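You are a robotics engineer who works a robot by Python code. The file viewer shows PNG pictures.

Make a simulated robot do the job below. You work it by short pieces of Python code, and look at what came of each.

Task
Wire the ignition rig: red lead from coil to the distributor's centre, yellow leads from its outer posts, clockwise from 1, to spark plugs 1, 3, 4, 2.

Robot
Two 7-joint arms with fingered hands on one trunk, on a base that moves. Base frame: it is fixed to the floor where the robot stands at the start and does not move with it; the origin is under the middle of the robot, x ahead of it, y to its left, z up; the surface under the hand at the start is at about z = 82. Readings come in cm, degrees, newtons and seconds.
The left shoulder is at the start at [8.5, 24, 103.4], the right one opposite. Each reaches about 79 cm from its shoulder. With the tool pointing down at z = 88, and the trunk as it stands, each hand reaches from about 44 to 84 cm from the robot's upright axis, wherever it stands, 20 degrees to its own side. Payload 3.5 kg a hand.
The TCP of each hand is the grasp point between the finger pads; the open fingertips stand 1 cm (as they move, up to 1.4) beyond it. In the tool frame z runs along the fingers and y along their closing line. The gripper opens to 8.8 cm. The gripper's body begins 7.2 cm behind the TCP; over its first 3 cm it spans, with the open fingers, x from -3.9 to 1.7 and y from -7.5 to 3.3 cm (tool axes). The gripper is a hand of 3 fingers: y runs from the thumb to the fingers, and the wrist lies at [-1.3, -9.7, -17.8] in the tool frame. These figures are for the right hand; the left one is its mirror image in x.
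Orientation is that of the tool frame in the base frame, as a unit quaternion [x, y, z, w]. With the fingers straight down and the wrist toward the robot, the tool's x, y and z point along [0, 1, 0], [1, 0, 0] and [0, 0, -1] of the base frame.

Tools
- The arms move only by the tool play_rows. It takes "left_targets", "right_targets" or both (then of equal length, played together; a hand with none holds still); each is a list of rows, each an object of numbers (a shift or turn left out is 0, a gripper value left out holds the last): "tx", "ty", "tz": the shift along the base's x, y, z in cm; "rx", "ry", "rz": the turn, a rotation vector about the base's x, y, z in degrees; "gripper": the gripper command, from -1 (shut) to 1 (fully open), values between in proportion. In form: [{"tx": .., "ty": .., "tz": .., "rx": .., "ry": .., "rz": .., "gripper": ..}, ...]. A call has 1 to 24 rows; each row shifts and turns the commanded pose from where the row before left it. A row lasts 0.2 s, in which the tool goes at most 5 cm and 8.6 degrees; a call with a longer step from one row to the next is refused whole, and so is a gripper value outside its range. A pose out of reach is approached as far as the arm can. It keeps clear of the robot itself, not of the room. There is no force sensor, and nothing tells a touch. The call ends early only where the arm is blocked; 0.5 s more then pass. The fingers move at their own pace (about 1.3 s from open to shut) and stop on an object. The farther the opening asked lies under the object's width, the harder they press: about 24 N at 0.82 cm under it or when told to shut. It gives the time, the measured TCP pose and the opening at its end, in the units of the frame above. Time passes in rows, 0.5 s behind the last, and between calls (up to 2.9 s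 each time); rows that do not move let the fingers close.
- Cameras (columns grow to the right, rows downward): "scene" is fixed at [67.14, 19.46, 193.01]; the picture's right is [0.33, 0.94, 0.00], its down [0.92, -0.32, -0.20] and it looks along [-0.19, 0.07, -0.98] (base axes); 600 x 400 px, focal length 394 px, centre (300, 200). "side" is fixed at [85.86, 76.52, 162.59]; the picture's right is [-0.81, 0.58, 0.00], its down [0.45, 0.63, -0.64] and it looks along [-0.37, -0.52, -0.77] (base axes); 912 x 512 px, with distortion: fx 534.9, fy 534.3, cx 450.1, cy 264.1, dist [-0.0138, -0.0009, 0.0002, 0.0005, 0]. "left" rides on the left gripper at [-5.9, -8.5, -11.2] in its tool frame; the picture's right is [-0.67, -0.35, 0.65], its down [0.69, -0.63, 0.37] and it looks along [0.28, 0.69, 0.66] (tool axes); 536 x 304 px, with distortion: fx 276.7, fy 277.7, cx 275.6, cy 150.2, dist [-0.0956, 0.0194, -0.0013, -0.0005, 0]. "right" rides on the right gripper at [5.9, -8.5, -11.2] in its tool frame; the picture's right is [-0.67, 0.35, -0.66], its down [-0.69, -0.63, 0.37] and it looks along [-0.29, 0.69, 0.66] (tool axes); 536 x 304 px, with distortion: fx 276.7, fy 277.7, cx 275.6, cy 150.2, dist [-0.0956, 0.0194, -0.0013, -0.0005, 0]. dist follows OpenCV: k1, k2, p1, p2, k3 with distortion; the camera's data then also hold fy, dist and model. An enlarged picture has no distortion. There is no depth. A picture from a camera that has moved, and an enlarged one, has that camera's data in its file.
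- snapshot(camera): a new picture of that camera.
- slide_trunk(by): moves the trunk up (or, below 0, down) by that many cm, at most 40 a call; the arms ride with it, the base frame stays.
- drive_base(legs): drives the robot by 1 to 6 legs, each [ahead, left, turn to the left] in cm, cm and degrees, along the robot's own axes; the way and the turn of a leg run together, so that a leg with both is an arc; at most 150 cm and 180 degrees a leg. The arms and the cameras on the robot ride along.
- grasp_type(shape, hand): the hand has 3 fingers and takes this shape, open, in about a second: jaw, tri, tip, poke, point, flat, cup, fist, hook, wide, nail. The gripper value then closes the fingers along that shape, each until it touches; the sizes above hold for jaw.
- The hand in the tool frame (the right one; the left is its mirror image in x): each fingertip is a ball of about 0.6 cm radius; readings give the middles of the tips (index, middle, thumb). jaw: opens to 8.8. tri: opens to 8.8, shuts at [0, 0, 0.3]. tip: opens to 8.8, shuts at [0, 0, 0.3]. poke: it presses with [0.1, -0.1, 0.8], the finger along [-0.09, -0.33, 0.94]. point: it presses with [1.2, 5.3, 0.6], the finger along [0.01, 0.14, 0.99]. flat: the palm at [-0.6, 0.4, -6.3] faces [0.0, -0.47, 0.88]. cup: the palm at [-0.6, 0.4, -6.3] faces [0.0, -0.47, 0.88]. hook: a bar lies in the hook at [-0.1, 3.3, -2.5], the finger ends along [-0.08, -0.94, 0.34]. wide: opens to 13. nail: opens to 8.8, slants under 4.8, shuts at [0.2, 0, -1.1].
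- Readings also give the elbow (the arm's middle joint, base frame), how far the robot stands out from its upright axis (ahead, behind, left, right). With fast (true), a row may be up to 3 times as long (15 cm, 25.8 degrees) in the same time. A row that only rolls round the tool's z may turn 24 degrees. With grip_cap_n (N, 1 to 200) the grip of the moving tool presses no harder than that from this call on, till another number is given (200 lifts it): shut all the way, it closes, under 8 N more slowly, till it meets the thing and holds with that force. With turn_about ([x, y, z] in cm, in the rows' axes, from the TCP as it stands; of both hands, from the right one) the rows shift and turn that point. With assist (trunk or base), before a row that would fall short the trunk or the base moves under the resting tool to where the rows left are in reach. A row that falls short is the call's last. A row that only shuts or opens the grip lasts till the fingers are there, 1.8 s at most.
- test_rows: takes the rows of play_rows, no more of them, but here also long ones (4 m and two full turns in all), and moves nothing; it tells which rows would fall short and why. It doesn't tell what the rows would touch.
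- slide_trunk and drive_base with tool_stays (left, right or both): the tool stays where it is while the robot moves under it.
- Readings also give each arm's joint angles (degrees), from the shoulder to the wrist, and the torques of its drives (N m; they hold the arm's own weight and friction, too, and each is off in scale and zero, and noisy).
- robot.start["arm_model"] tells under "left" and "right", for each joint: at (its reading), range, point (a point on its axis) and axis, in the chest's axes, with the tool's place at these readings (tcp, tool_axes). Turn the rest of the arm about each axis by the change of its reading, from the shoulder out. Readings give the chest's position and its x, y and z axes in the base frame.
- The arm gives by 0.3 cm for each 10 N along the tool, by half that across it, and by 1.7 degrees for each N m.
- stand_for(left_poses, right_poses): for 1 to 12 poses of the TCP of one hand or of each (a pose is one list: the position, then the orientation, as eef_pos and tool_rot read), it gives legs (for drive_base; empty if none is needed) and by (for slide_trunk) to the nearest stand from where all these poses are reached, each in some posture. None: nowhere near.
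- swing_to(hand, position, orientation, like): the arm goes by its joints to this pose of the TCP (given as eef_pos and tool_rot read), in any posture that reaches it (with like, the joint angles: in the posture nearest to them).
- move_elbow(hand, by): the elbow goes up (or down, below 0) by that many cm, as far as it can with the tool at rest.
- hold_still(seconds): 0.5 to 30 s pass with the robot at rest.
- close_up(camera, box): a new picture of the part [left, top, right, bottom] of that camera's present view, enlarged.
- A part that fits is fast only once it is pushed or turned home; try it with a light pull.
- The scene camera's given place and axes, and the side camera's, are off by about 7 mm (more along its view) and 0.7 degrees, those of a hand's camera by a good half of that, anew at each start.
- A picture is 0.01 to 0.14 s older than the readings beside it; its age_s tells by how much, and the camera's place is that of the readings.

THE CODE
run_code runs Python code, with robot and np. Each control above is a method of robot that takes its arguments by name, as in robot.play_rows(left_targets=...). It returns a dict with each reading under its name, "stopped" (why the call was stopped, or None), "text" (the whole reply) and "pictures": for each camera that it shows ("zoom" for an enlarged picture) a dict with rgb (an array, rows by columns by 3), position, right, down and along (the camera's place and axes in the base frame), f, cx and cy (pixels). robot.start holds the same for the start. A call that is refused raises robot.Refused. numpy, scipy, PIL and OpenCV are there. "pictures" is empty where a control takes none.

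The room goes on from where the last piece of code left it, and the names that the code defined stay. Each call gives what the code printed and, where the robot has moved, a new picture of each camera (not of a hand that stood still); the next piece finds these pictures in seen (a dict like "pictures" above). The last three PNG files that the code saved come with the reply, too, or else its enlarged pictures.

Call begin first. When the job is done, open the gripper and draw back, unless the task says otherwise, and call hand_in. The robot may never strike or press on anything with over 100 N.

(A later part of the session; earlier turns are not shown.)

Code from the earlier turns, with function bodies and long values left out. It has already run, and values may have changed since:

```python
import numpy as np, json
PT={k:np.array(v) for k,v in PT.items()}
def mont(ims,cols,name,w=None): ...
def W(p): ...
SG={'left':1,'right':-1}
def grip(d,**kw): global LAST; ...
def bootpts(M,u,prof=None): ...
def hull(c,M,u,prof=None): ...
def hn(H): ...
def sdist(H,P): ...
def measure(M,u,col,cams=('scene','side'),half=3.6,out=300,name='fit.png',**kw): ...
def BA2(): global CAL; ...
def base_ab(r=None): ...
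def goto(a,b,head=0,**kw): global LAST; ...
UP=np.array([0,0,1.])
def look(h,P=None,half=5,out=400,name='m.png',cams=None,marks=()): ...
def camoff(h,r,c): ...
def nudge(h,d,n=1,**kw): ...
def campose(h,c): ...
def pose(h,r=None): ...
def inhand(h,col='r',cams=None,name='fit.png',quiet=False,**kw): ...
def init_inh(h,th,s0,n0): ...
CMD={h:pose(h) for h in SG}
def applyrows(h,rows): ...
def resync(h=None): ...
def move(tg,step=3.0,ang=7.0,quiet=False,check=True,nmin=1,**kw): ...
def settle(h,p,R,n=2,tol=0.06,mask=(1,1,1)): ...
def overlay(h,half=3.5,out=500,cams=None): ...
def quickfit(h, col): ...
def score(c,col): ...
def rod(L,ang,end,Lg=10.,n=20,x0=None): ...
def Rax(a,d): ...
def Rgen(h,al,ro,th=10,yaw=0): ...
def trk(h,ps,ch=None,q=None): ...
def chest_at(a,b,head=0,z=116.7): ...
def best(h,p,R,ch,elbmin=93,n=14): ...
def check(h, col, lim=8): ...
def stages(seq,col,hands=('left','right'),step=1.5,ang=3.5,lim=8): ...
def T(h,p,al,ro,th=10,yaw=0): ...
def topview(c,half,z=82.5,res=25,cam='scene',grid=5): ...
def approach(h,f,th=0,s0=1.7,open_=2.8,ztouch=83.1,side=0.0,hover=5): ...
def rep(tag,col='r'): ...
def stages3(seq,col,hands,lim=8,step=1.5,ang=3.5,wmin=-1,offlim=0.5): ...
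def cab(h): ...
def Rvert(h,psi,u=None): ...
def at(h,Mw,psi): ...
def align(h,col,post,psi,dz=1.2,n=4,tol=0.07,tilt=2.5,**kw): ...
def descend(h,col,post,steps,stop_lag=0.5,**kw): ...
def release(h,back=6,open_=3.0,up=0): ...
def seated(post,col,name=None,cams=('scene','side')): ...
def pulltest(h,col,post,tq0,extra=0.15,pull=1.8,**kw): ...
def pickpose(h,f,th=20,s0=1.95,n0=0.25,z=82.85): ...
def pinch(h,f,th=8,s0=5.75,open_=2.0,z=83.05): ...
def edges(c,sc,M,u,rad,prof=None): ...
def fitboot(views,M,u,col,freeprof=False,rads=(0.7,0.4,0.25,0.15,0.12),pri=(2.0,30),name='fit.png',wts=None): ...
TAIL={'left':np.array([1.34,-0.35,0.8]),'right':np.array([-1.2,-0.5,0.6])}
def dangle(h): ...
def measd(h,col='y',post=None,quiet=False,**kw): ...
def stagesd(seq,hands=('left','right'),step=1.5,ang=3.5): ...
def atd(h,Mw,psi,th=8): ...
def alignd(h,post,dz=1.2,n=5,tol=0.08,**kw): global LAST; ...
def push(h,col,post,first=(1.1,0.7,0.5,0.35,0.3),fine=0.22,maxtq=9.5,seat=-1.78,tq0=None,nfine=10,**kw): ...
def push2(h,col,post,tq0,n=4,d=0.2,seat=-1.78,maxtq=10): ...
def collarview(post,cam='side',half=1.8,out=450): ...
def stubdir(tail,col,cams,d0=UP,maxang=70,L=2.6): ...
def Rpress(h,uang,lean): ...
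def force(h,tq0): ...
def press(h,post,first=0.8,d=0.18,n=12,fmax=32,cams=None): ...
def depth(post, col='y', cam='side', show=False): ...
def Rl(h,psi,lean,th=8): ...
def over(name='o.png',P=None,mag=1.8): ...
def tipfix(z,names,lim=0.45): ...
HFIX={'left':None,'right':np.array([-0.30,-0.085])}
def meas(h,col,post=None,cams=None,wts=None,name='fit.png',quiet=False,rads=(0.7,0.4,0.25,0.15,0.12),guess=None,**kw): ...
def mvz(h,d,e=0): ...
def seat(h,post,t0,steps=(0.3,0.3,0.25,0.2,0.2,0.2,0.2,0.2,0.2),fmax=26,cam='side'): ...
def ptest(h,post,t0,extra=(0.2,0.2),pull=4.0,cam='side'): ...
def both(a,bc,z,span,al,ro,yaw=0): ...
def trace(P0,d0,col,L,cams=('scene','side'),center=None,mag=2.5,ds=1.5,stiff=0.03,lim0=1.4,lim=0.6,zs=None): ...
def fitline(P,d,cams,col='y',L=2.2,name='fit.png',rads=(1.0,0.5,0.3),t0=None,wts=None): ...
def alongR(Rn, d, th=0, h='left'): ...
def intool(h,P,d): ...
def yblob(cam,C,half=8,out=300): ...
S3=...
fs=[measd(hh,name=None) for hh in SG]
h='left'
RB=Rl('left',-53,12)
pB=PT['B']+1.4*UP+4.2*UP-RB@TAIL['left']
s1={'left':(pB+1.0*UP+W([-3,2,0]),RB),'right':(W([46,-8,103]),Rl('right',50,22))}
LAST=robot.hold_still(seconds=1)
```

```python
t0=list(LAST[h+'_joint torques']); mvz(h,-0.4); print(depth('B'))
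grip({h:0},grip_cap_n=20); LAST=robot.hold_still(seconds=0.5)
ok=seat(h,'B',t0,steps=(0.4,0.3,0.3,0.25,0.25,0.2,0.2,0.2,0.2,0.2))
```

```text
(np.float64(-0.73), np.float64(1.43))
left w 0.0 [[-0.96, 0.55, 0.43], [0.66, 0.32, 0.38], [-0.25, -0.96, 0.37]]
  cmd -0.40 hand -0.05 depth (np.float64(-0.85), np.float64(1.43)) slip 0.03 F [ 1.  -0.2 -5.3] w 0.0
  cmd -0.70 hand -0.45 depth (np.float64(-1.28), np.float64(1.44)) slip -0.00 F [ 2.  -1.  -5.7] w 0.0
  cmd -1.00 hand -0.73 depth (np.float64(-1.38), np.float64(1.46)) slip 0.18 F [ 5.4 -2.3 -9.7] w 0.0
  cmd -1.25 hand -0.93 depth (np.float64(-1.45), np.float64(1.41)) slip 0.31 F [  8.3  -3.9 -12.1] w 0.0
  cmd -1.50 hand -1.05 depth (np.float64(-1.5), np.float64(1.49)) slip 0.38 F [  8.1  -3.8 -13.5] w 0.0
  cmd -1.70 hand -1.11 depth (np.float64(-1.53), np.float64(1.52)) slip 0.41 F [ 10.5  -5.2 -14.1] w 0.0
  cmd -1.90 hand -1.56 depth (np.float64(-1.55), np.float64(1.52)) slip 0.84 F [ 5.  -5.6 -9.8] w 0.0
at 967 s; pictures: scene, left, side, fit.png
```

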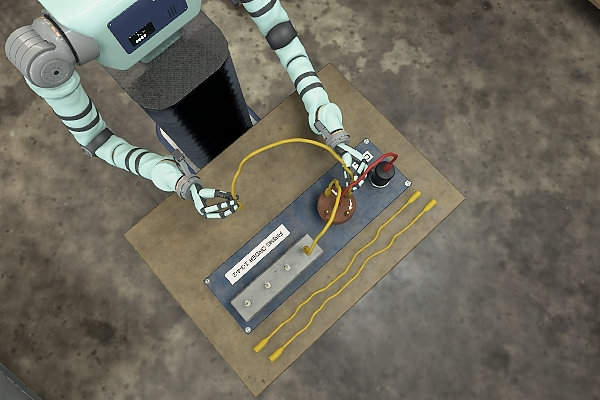

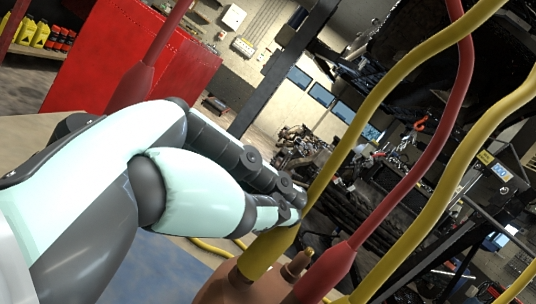

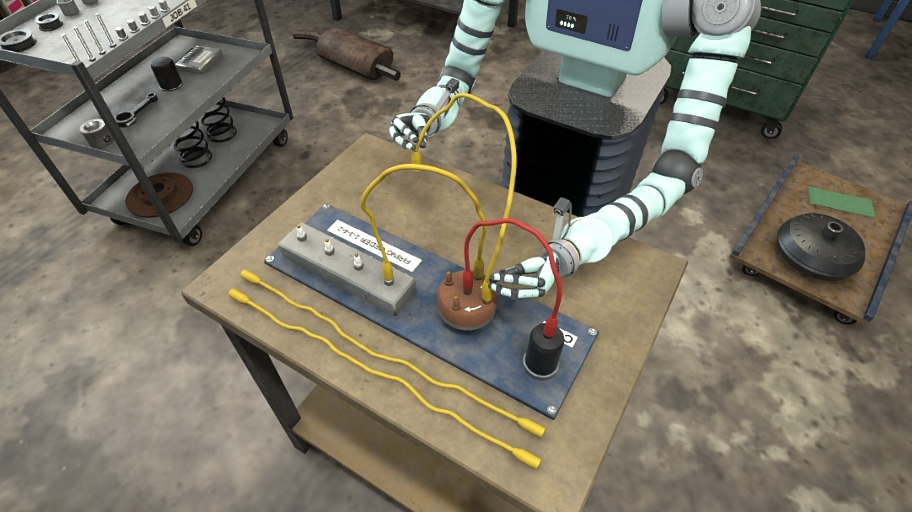

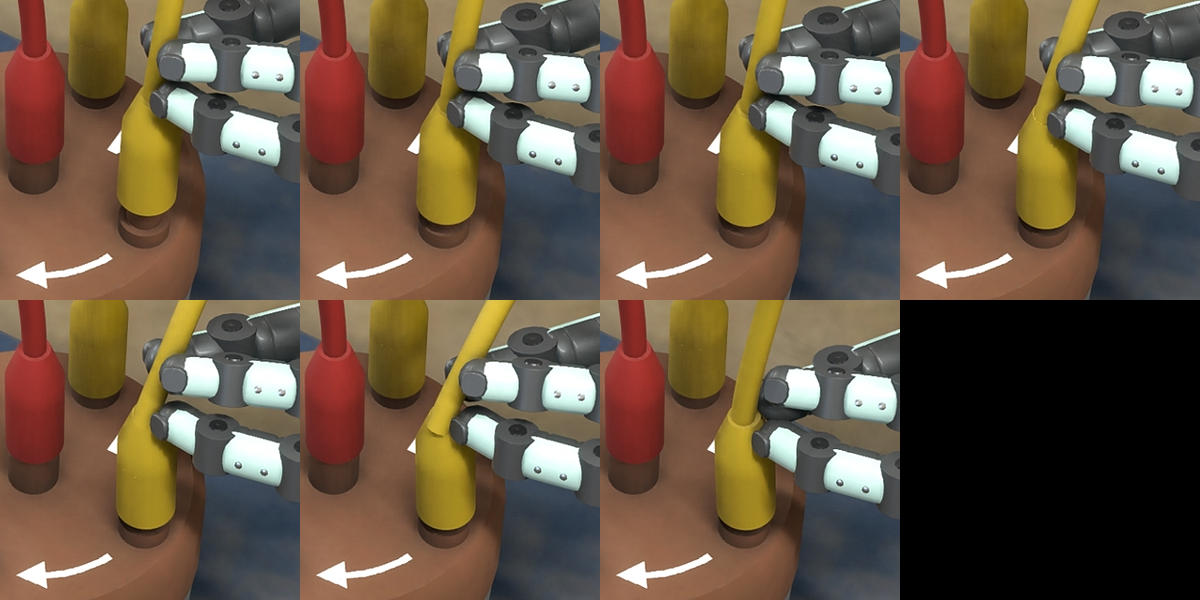

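```python
zt=CMD[h][1][:,2].copy(); zt[2]=0; zt/=np.linalg.norm(zt)
move({h:(CMD[h][0]-1.5*zt+1.0*UP,CMD[h][1])},step=0.5,quiet=True)
grip({h:3.0},grip_cap_n=12); LAST=robot.hold_still(seconds=0.5); dp=depth('B'); print(dp)
def regrab(h,post,R,dz,s=3.6,n0=0.2,back=2.0):
    Q=PT[post]+(dz+s)*UP; p=Q-R@np.array([0,-0.1,n0])
    move({h:(p-back*R[:,2],R)},step=1.0,ang=3,quiet=True); settle(h,p-back*R[:,2],R)
    move({h:(CMD[h][0]+back*R[:,2],CMD[h][1])},step=0.5,quiet=True); print('err',settle(h,p,R,n=3))
    return look(h,Q,half=4,out=400,marks=[Q,pose(h)[0]])
RB=Rl(h,-53,0,4); ims=regrab(h,'B',RB,dp[0]); print(LAST['left_joint angles'])
```

```text
left w 2.96 [[-0.69, 2.12, 0.36], [0.68, 2.1, 0.31], [0.06, -2.08, 0.17]]
(np.float64(-1.53), np.float64(1.47))
err [-0.18  0.11  0.02]
[38.8, 20.1, -24.3, 76.2, -13.0, -18.0, 140.1]
at 976 s; pictures: scene, left, side, m.png
```

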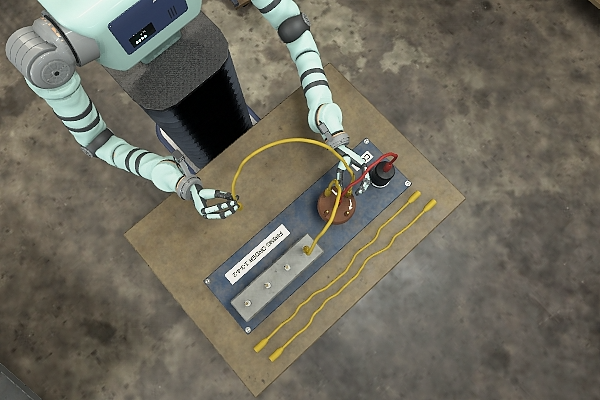

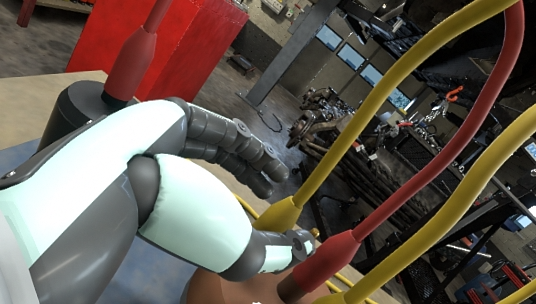

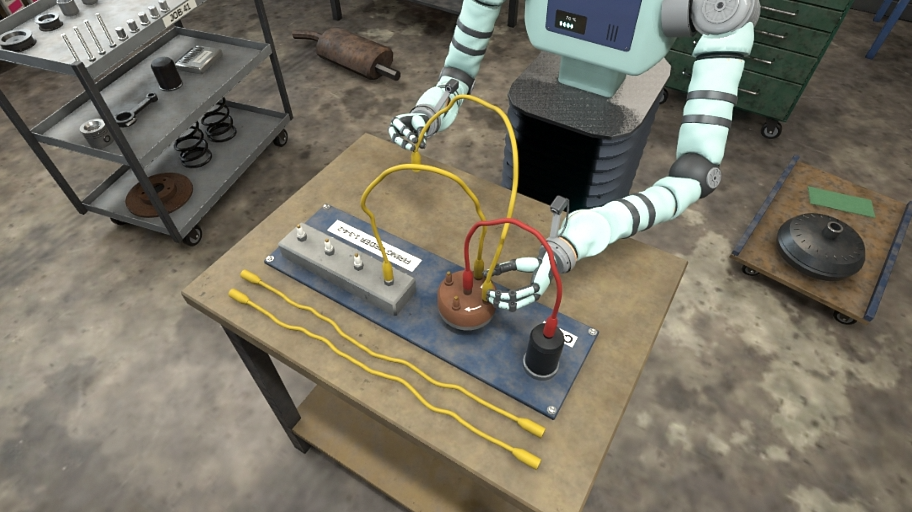

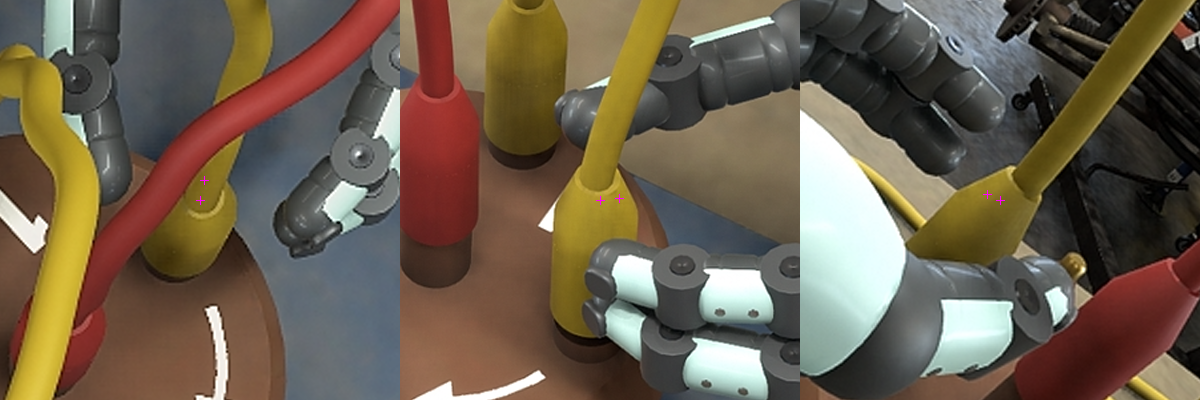

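```python
move({h:(CMD[h][0]+0.25*RB[:,2],CMD[h][1])},quiet=True,check=False)
t0=list(LAST[h+'_joint torques'])
grip({h:0},grip_cap_n=22); LAST=robot.hold_still(seconds=0.5); print(force(h,t0).round(1),depth('B'))
ok=seat(h,'B',t0,steps=(0.4,0.25,0.2,0.2,0.2,0.2,0.2,0.2))
```

```text
left w 1.24 [[-0.72, 0.73, 0.34], [0.66, 1.18, 0.26], [-0.03, -1.46, 0.29]]
[ 2.9 -0.2 -0.8] (np.float64(-1.53), np.float64(1.36))
  cmd -0.40 hand -0.33 depth (np.float64(-1.53), np.float64(1.39)) slip 0.30 F [  6.9  -4.2 -10. ] w 0.69
  cmd -0.65 hand 0.06 depth (np.float64(-1.58), np.float64(1.28)) slip -0.14 F [ 13.1  -8.  -17.8] w 0.66
  cmd -0.85 hand -0.30 depth (np.float64(-1.83), np.float64(1.12)) slip -0.03 F [ 12.9  -8.3 -16.4] w 0.65
at 982 s; pictures: scene, left, side, fit.png
```

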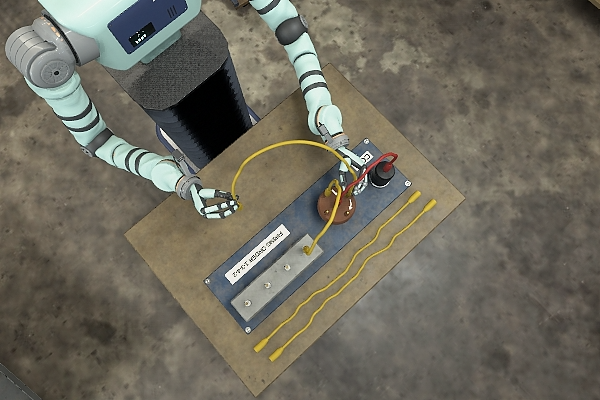

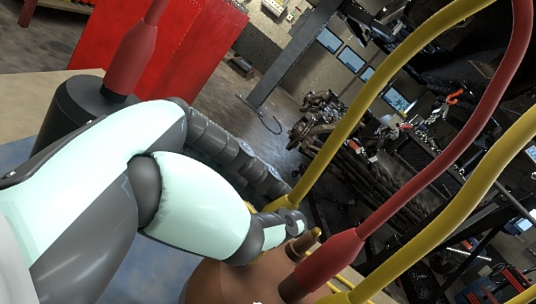

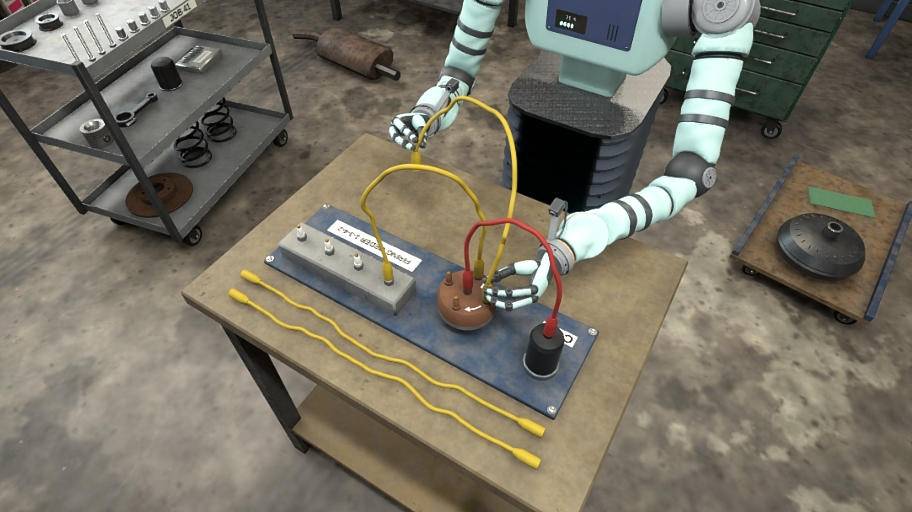

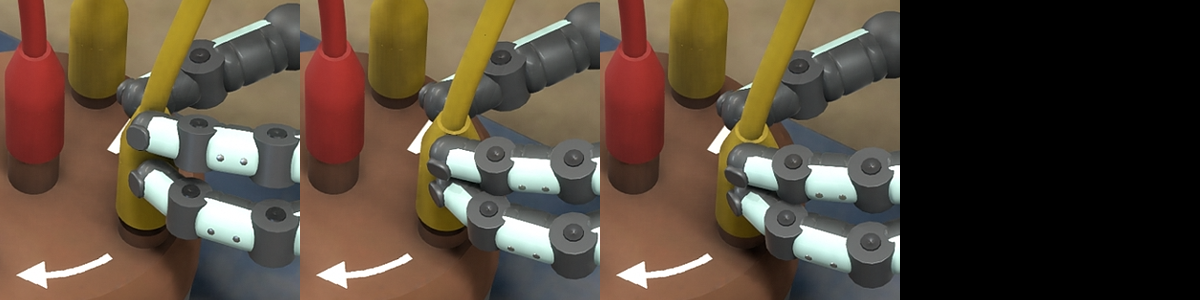

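```python
print(ptest(h,'B',t0,extra=(0.15,),pull=3.5)); print(LAST['left_gripper_width'],LAST['left_fingertips']); ims=look(h,PT['B']+1*UP,half=4)
```

```text
extra (np.float64(-1.9), np.float64(1.11)) [ 10.6  -6.6 -15.8]
  pull [-6.5  2.3  9.3] steps 2 depth (np.float64(-1.9), np.float64(1.24))
True
0.65 [[-0.15, 0.77, 0.4], [0.99, 1.01, 0.27], [0.13, -0.97, 0.27]]
at 985 s; pictures: scene, side, m.png
```

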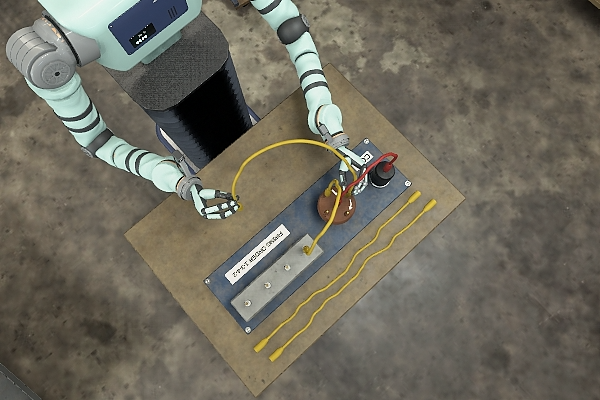

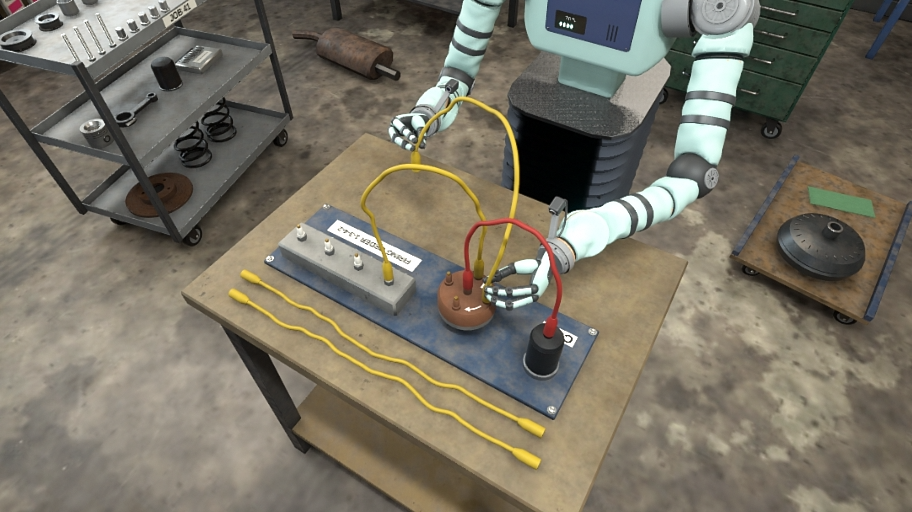

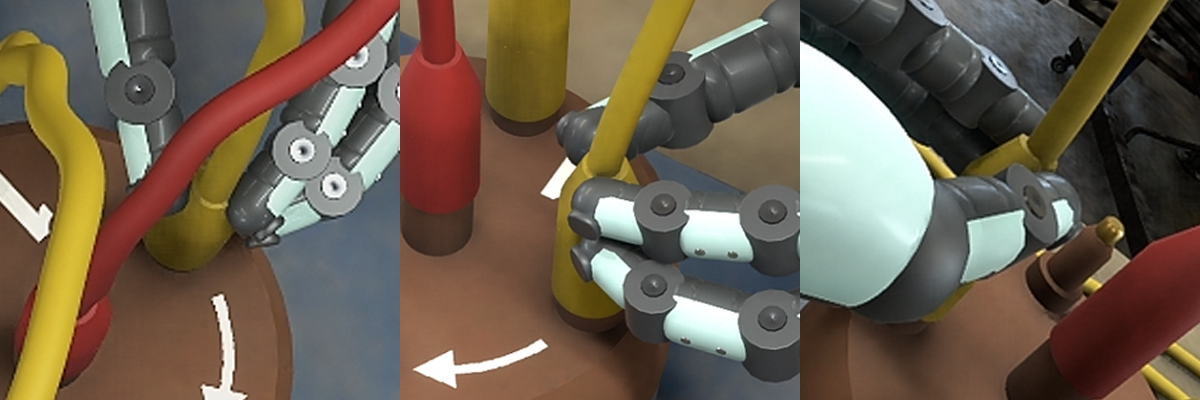

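```python
mvz(h,-0.2); grip({h:2.8},grip_cap_n=10)
zt=CMD[h][1][:,2].copy(); zt[2]=0; zt/=np.linalg.norm(zt)
move({h:(CMD[h][0]-3*zt+0.5*UP,CMD[h][1])},step=0.7,quiet=True)
move({h:(CMD[h][0]-5*zt+2*UP+W([-3,0,0]),CMD[h][1])},step=1.5,quiet=True)
move({h:(W([46,33,103]),Rl(h,-65,0))},quiet=True)
print(depth('B'),depth('A'),LAST['right_fingertips'])
h='right'; f=measd(h)
R3=Rl(h,40,8); p3=PT['p3']+1.4*UP+4.2*UP-R3@TAIL[h]
S4=[(W([52,-14,102]),Rl(h,46,25)),(p3+1.5*UP+W([-3,0,0]),Rl(h,42,15)),(p3,R3),(p3-3.5*UP,R3)]
trk(h,S4)
```

```text
left w 2.86 [[-0.63, 1.94, 0.45], [0.79, 2.03, 0.28], [0.01, -2.09, 0.23]]
(np.float64(-1.93), np.float64(1.3)) (np.float64(-1.9), np.float64(0.97)) [[0.92, 0.45, 0.3], [-0.59, 0.59, 0.46], [-0.01, -1.07, 0.36]]
  right mouth [46.52 -7.8  97.7 ] tilt 1.0 tail [-1.29 -0.1   0.59] moved 0.21 [6, 72, 47] [ 10  15 -13 116 -27 -16 129] elb [  3. -25.  88.]
   [ 52. -14. 102.] [ 17.  12.  -2. 100. -32.  -2. 127.] step 5 marg 27 elb [  6. -24.  88.] wr [ 34. -20.  95.]
   [ 61. -16.  99.] [ 31.  15.  -2.  81. -27.  -7. 130.] step 5 marg 35 elb [ 14. -25.  91.] wr [ 42. -21.  95.]
   [ 64. -16.  97.] [ 36.  17.  -5.  74. -20. -15. 132.] step 4 marg 38 elb [ 16. -25.  93.] wr [ 44. -20.  96.]
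   [ 64. -16.  94.] [ 35.  12.  -0.  68. -28.  -7. 129.] step 4 marg 35 elb [ 16. -23.  92.] wr [ 44. -20.  92.]
at 992 s; pictures: scene, left, side, fit.png
```

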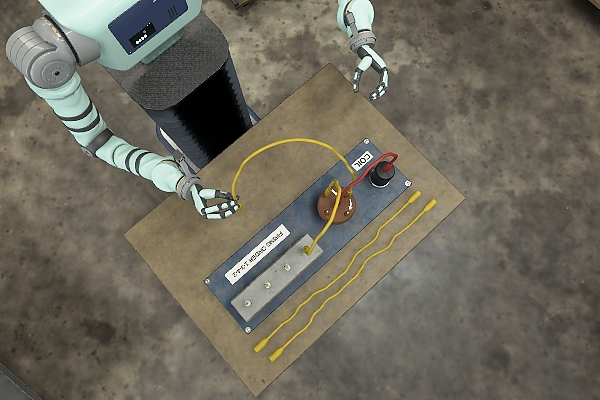

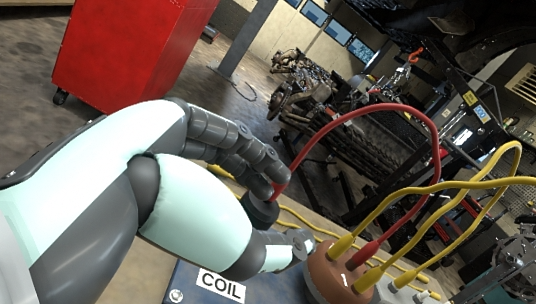

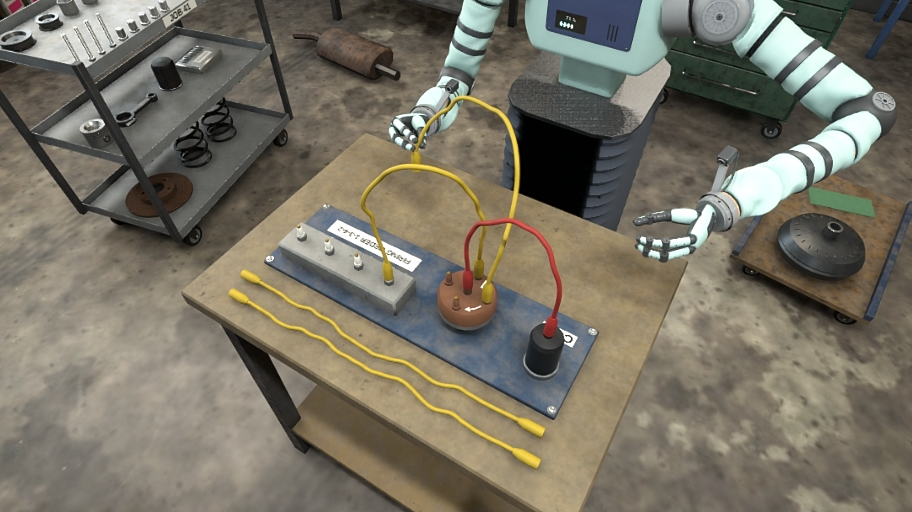

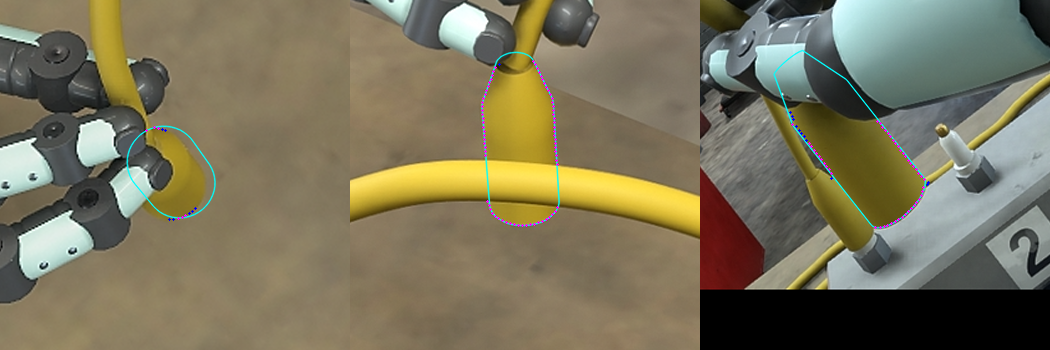

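```python
for s in S4[:2]: move({h:s},step=1.2,ang=2.5,quiet=True)
move({h:S4[2]},step=0.7,ang=2,quiet=True); LAST=robot.hold_still(seconds=1)
f=measd(h,'y','p3'); print(HFIX,LAST['right_fingertips']); over(P=W([60,0,98]),mag=2.0)
```

```text
right mouth [-0.43 -0.25  1.62] tilt 2.5 tail [-1.19 -0.18  0.51] moved 0.15 [9, 87, 24] [ 36  19  -7  75 -23 -16 137] elb [ 16. -26.  93.]
{'left': array([-0.07, -0.04]), 'right': None} [[0.92, 0.45, 0.3], [-0.57, 0.66, 0.54], [-0.01, -1.07, 0.36]]
(400, 600, 3) (514, 912, 3)
at 1001 s; pictures: scene, right, side, fit.png, o.png
```

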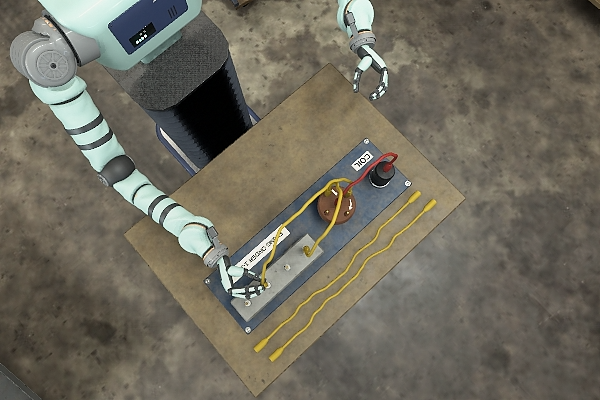

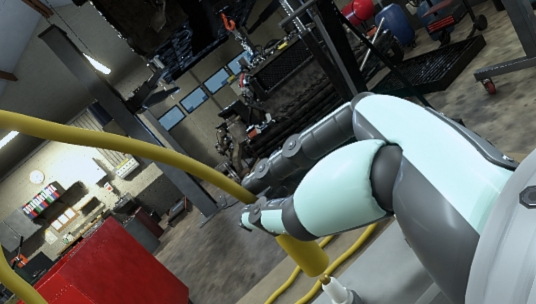

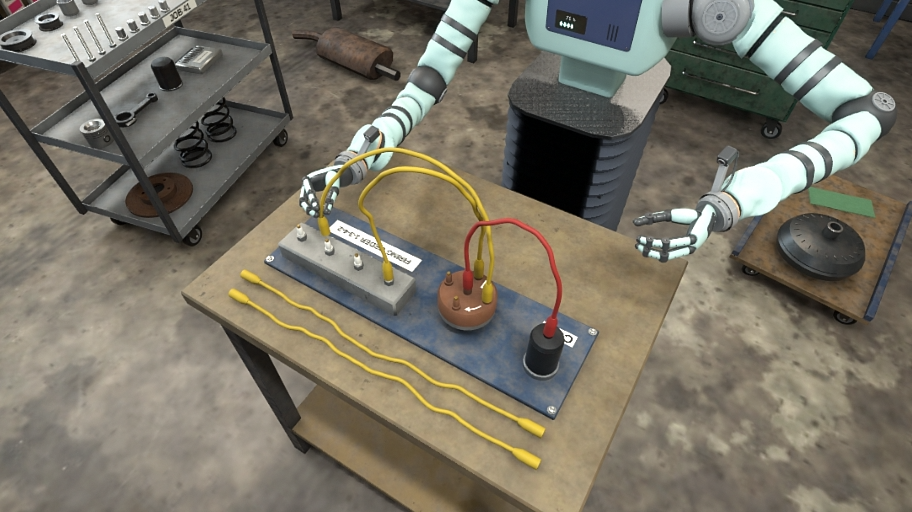

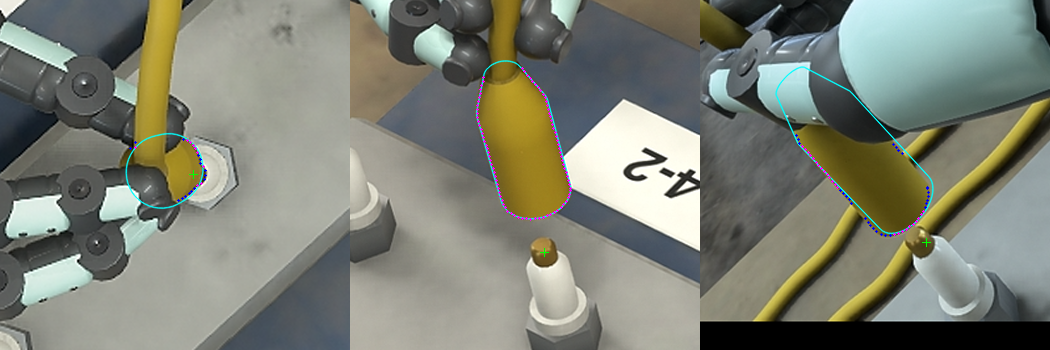

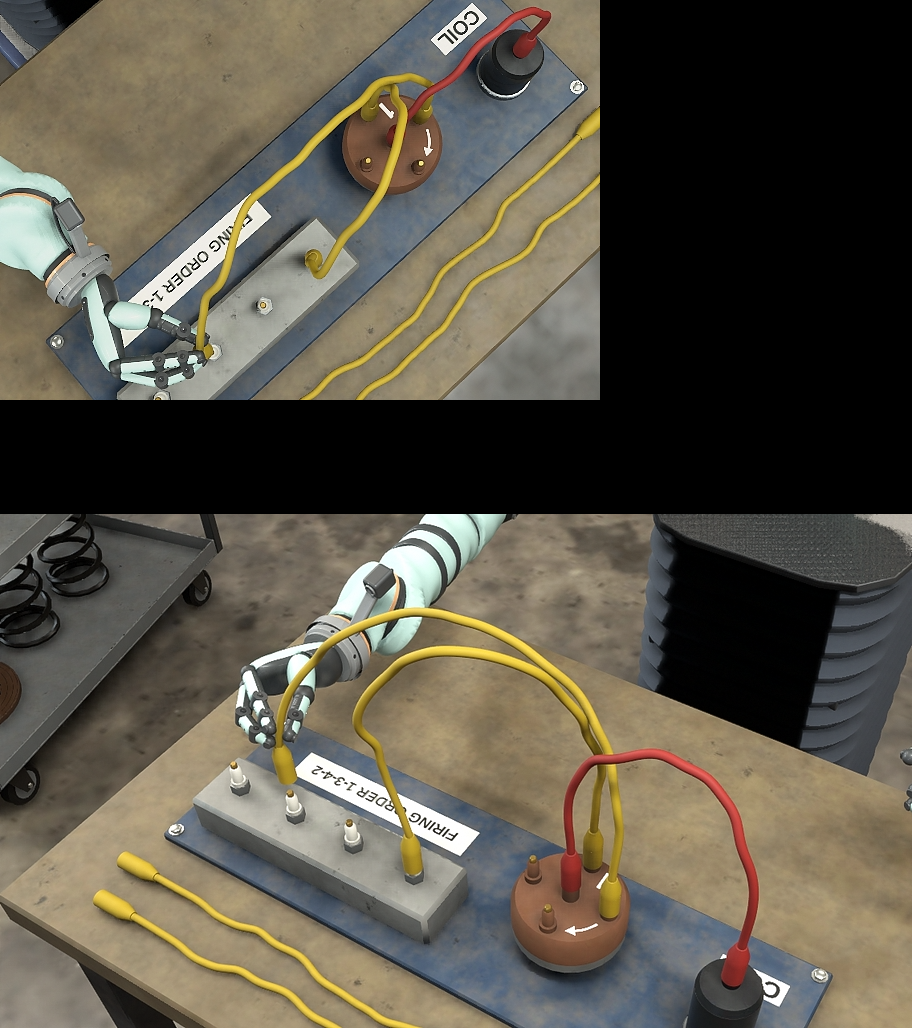

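```python
HFIX['right']=np.array([-0.17,-0.05])
f=measd(h,'y','p3',wts=[1,1,0.8]); e=f['M']-(PT['p3']+1.1*UP)
move({h:(CMD[h][0]-e,CMD[h][1])},step=0.3,quiet=True); LAST=robot.hold_still(seconds=0.7)
f=measd(h,'y','p3',wts=[1,1,0.8])
```

```text
right mouth [-0.48 -0.28  1.52] tilt 1.2 tail [-1.29 -0.15  0.35] moved 0.19 [22, 74, 39] [ 36  19  -7  75 -23 -16 137] elb [ 16. -26.  93.]
  right mouth [0.12 0.07 1.02] tilt 0.6 tail [-1.35 -0.08  0.39] moved 0.10 [26, 70, 46] [ 36  18  -6  73 -25 -14 137] elb [ 17. -25.  93.]
at 1003 s; pictures: scene, right, side, fit.png
```

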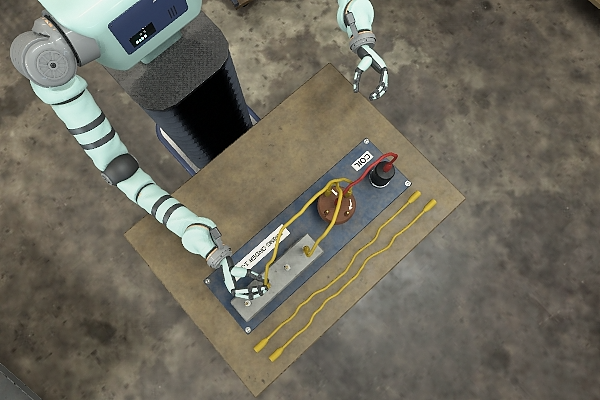

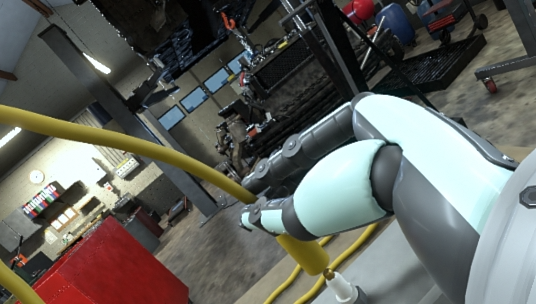

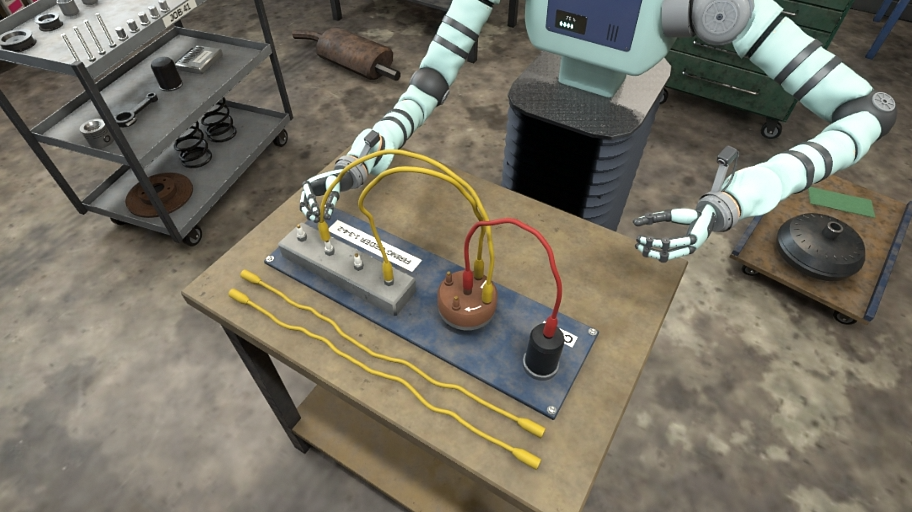

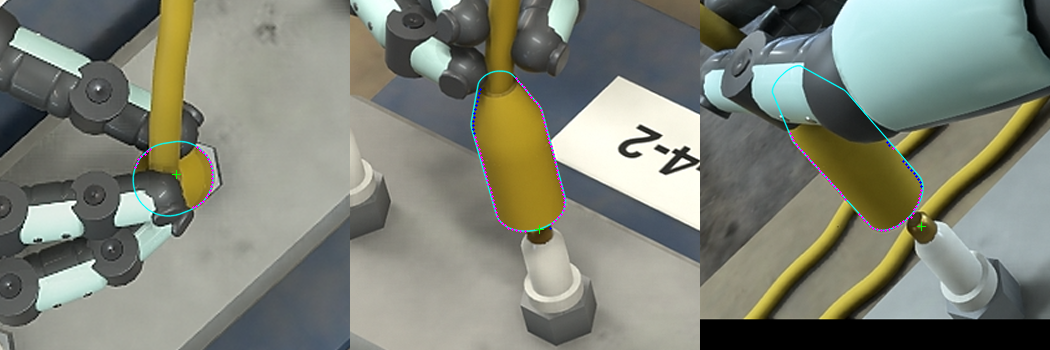

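```python
t0=list(LAST[h+'_joint torques'])
ok,tq0=push(h,'y','p3',first=(0.7,0.5,0.4),nfine=0,rads=(0.4,0.25,0.15,0.12))
dp=depth('p3'); print(dp,force(h,t0).round(1))
if dp[0]<-0.35:
    grip({h:0},grip_cap_n=16)
    ok=seat(h,'p3',t0,steps=(0.4,0.3,0.3,0.25,0.25),fmax=9)
```

```text
cmd 0.70 mouth [ 0.12 -0.09  0.33] u [0.01 0.01] lag 0.04 tail [-1.38 -0.18  0.25] dtq -0.1 [22, 71, 45]
  cmd 1.20 mouth [ 0.08 -0.03 -0.13] u [-0.02 -0.04] lag 0.11 tail [-1.41 -0.21  0.36] dtq 0.2 [23, 85, 17]
  cmd 1.60 mouth [-0.01 -0.02 -0.57] u [-0.  0.] lag -0.07 tail [-1.27 -0.17  0.33] dtq -0.2 [26, 77, 36]
(np.float64(-0.55), np.float64(1.75)) [ 0.6  0.9 -0.6]
right w 0.02 [[1.05, 0.25, 0.47], [-1.06, 0.78, 0.54], [-0.08, -1.07, 0.38]]
  cmd -0.40 hand -0.31 depth (np.float64(-0.78), np.float64(1.73)) slip 0.21 F [-0.4  0.6 -3.4] w 0.02
  cmd -0.70 hand -0.40 depth (np.float64(-0.83), np.float64(1.65)) slip 0.25 F [-2.2 -0.3 -5. ] w 0.02
  cmd -1.00 hand -0.74 depth (np.float64(-1.23), np.float64(1.73)) slip 0.19 F [ 0.3  1.4 -3.1] w 0.02
  cmd -1.25 hand -0.84 depth (np.float64(-1.25), np.float64(1.71)) slip 0.27 F [ 0.1  1.  -6.9] w 0.02
  cmd -1.50 hand -1.00 depth (np.float64(-1.33), np.float64(1.73)) slip 0.35 F [-0.6  0.8 -8.9] w 0.02
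at 1015 s; pictures: scene, right, side, fit.png
```

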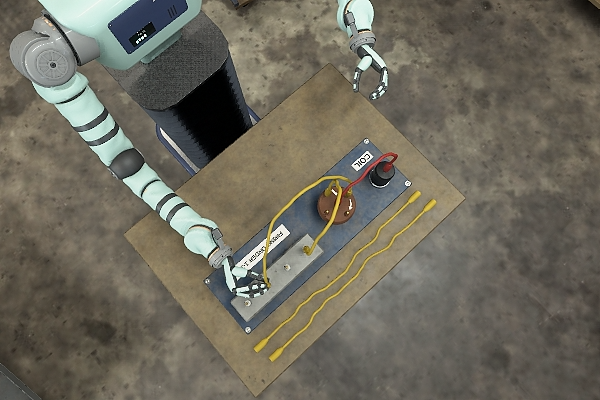

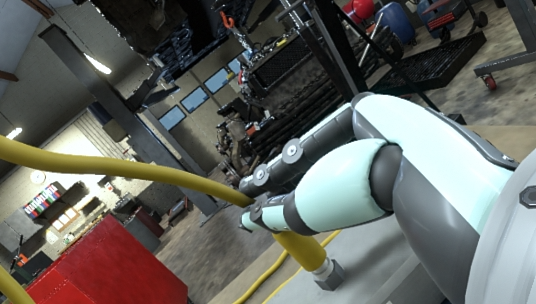

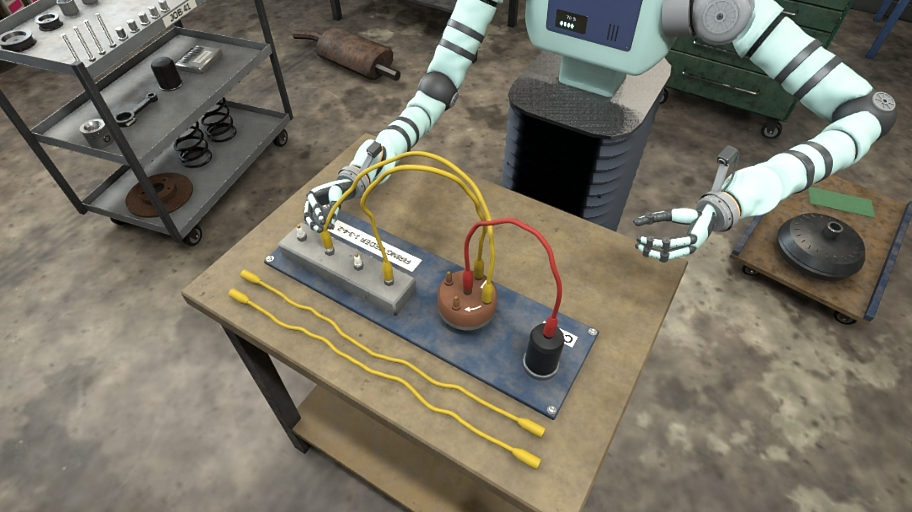

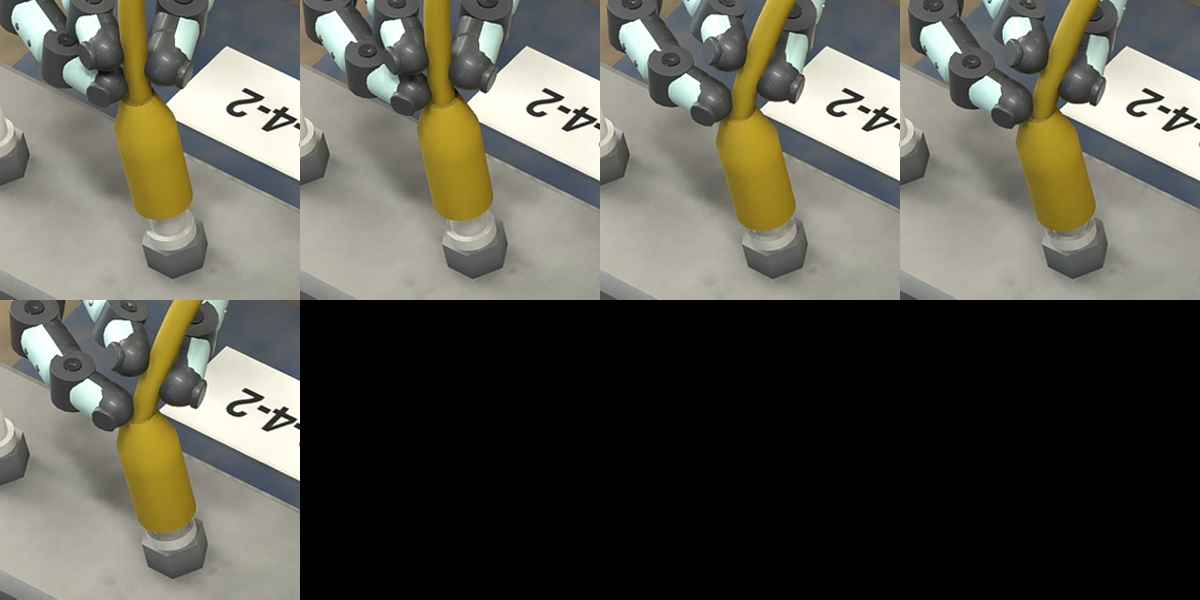

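```python
mvz(h,0.45); grip({h:2.8},grip_cap_n=12); LAST=robot.hold_still(seconds=0.5); dp=depth('p3'); print(dp)
R3=Rl(h,32,0,5); ims=regrab(h,'p3',R3,dp[0],n0=0.1); print(LAST['right_joint angles'])
```

```text
right w 2.84 [[0.74, 2.05, 0.41], [-0.68, 1.96, 0.33], [0.0, -2.12, 0.19]]
(np.float64(-1.33), np.float64(1.74))
err [-0.02  0.1  -0.06]
[35.8, 7.0, 2.9, 70.1, -30.9, -19.3, 134.4]
at 1025 s; pictures: scene, right, side, m.png
```

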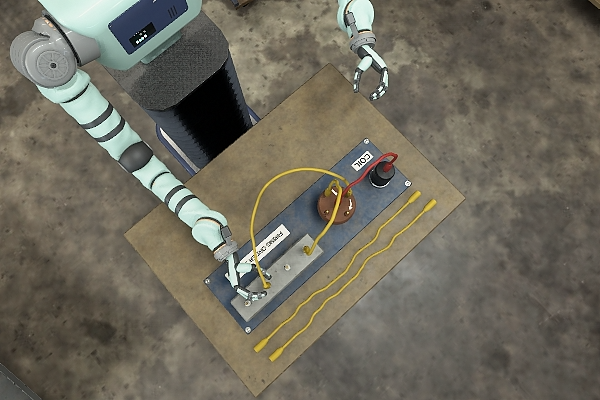

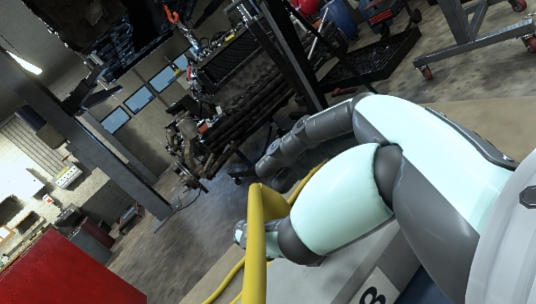

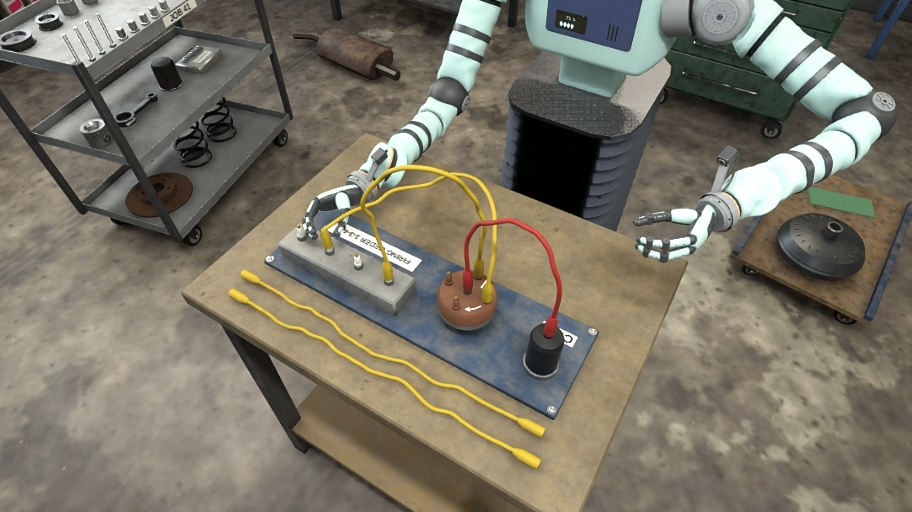

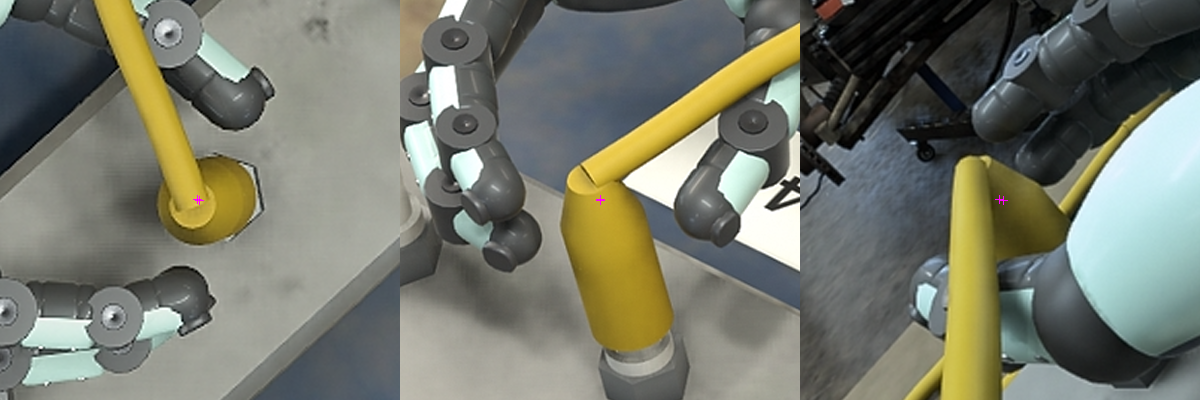

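```python
t0=list(LAST[h+'_joint torques'])
grip({h:0},grip_cap_n=22); LAST=robot.hold_still(seconds=0.5); print(force(h,t0).round(1),depth('p3'))
ok=seat(h,'p3',t0,steps=(0.4,0.25,0.2,0.2,0.2,0.2,0.2,0.2,0.2))
```

```text
right w 0.55 [[1.02, 0.46, 0.34], [-0.62, 1.05, 0.22], [0.08, -1.1, 0.23]]
[ 1.4 -0.5  0.3] (np.float64(-1.33), np.float64(1.66))
  cmd -0.40 hand -0.07 depth (np.float64(-1.33), np.float64(1.64)) slip 0.07 F [ 1.6  0.8 -5.3] w 0.42
  cmd -0.65 hand -0.18 depth (np.float64(-1.35), np.float64(1.62)) slip 0.16 F [ -0.4   1.4 -10.3] w 0.4
  cmd -0.85 hand -0.12 depth (np.float64(-1.35), np.float64(1.61)) slip 0.10 F [ -1.1   1.8 -12.3] w 0.4
  cmd -1.05 hand -0.23 depth (np.float64(-1.38), np.float64(1.6)) slip 0.18 F [ -2.3   1.8 -15.1] w 0.39
  cmd -1.25 hand -0.38 depth (np.float64(-1.48), np.float64(1.53)) slip 0.23 F [ -2.1   1.2 -15.5] w 0.39
  cmd -1.45 hand -0.74 depth (np.float64(-1.85), np.float64(1.75)) slip 0.22 F [ -1.    1.8 -12.5] w 0.39
at 1031 s; pictures: scene, right, side, fit.png
```

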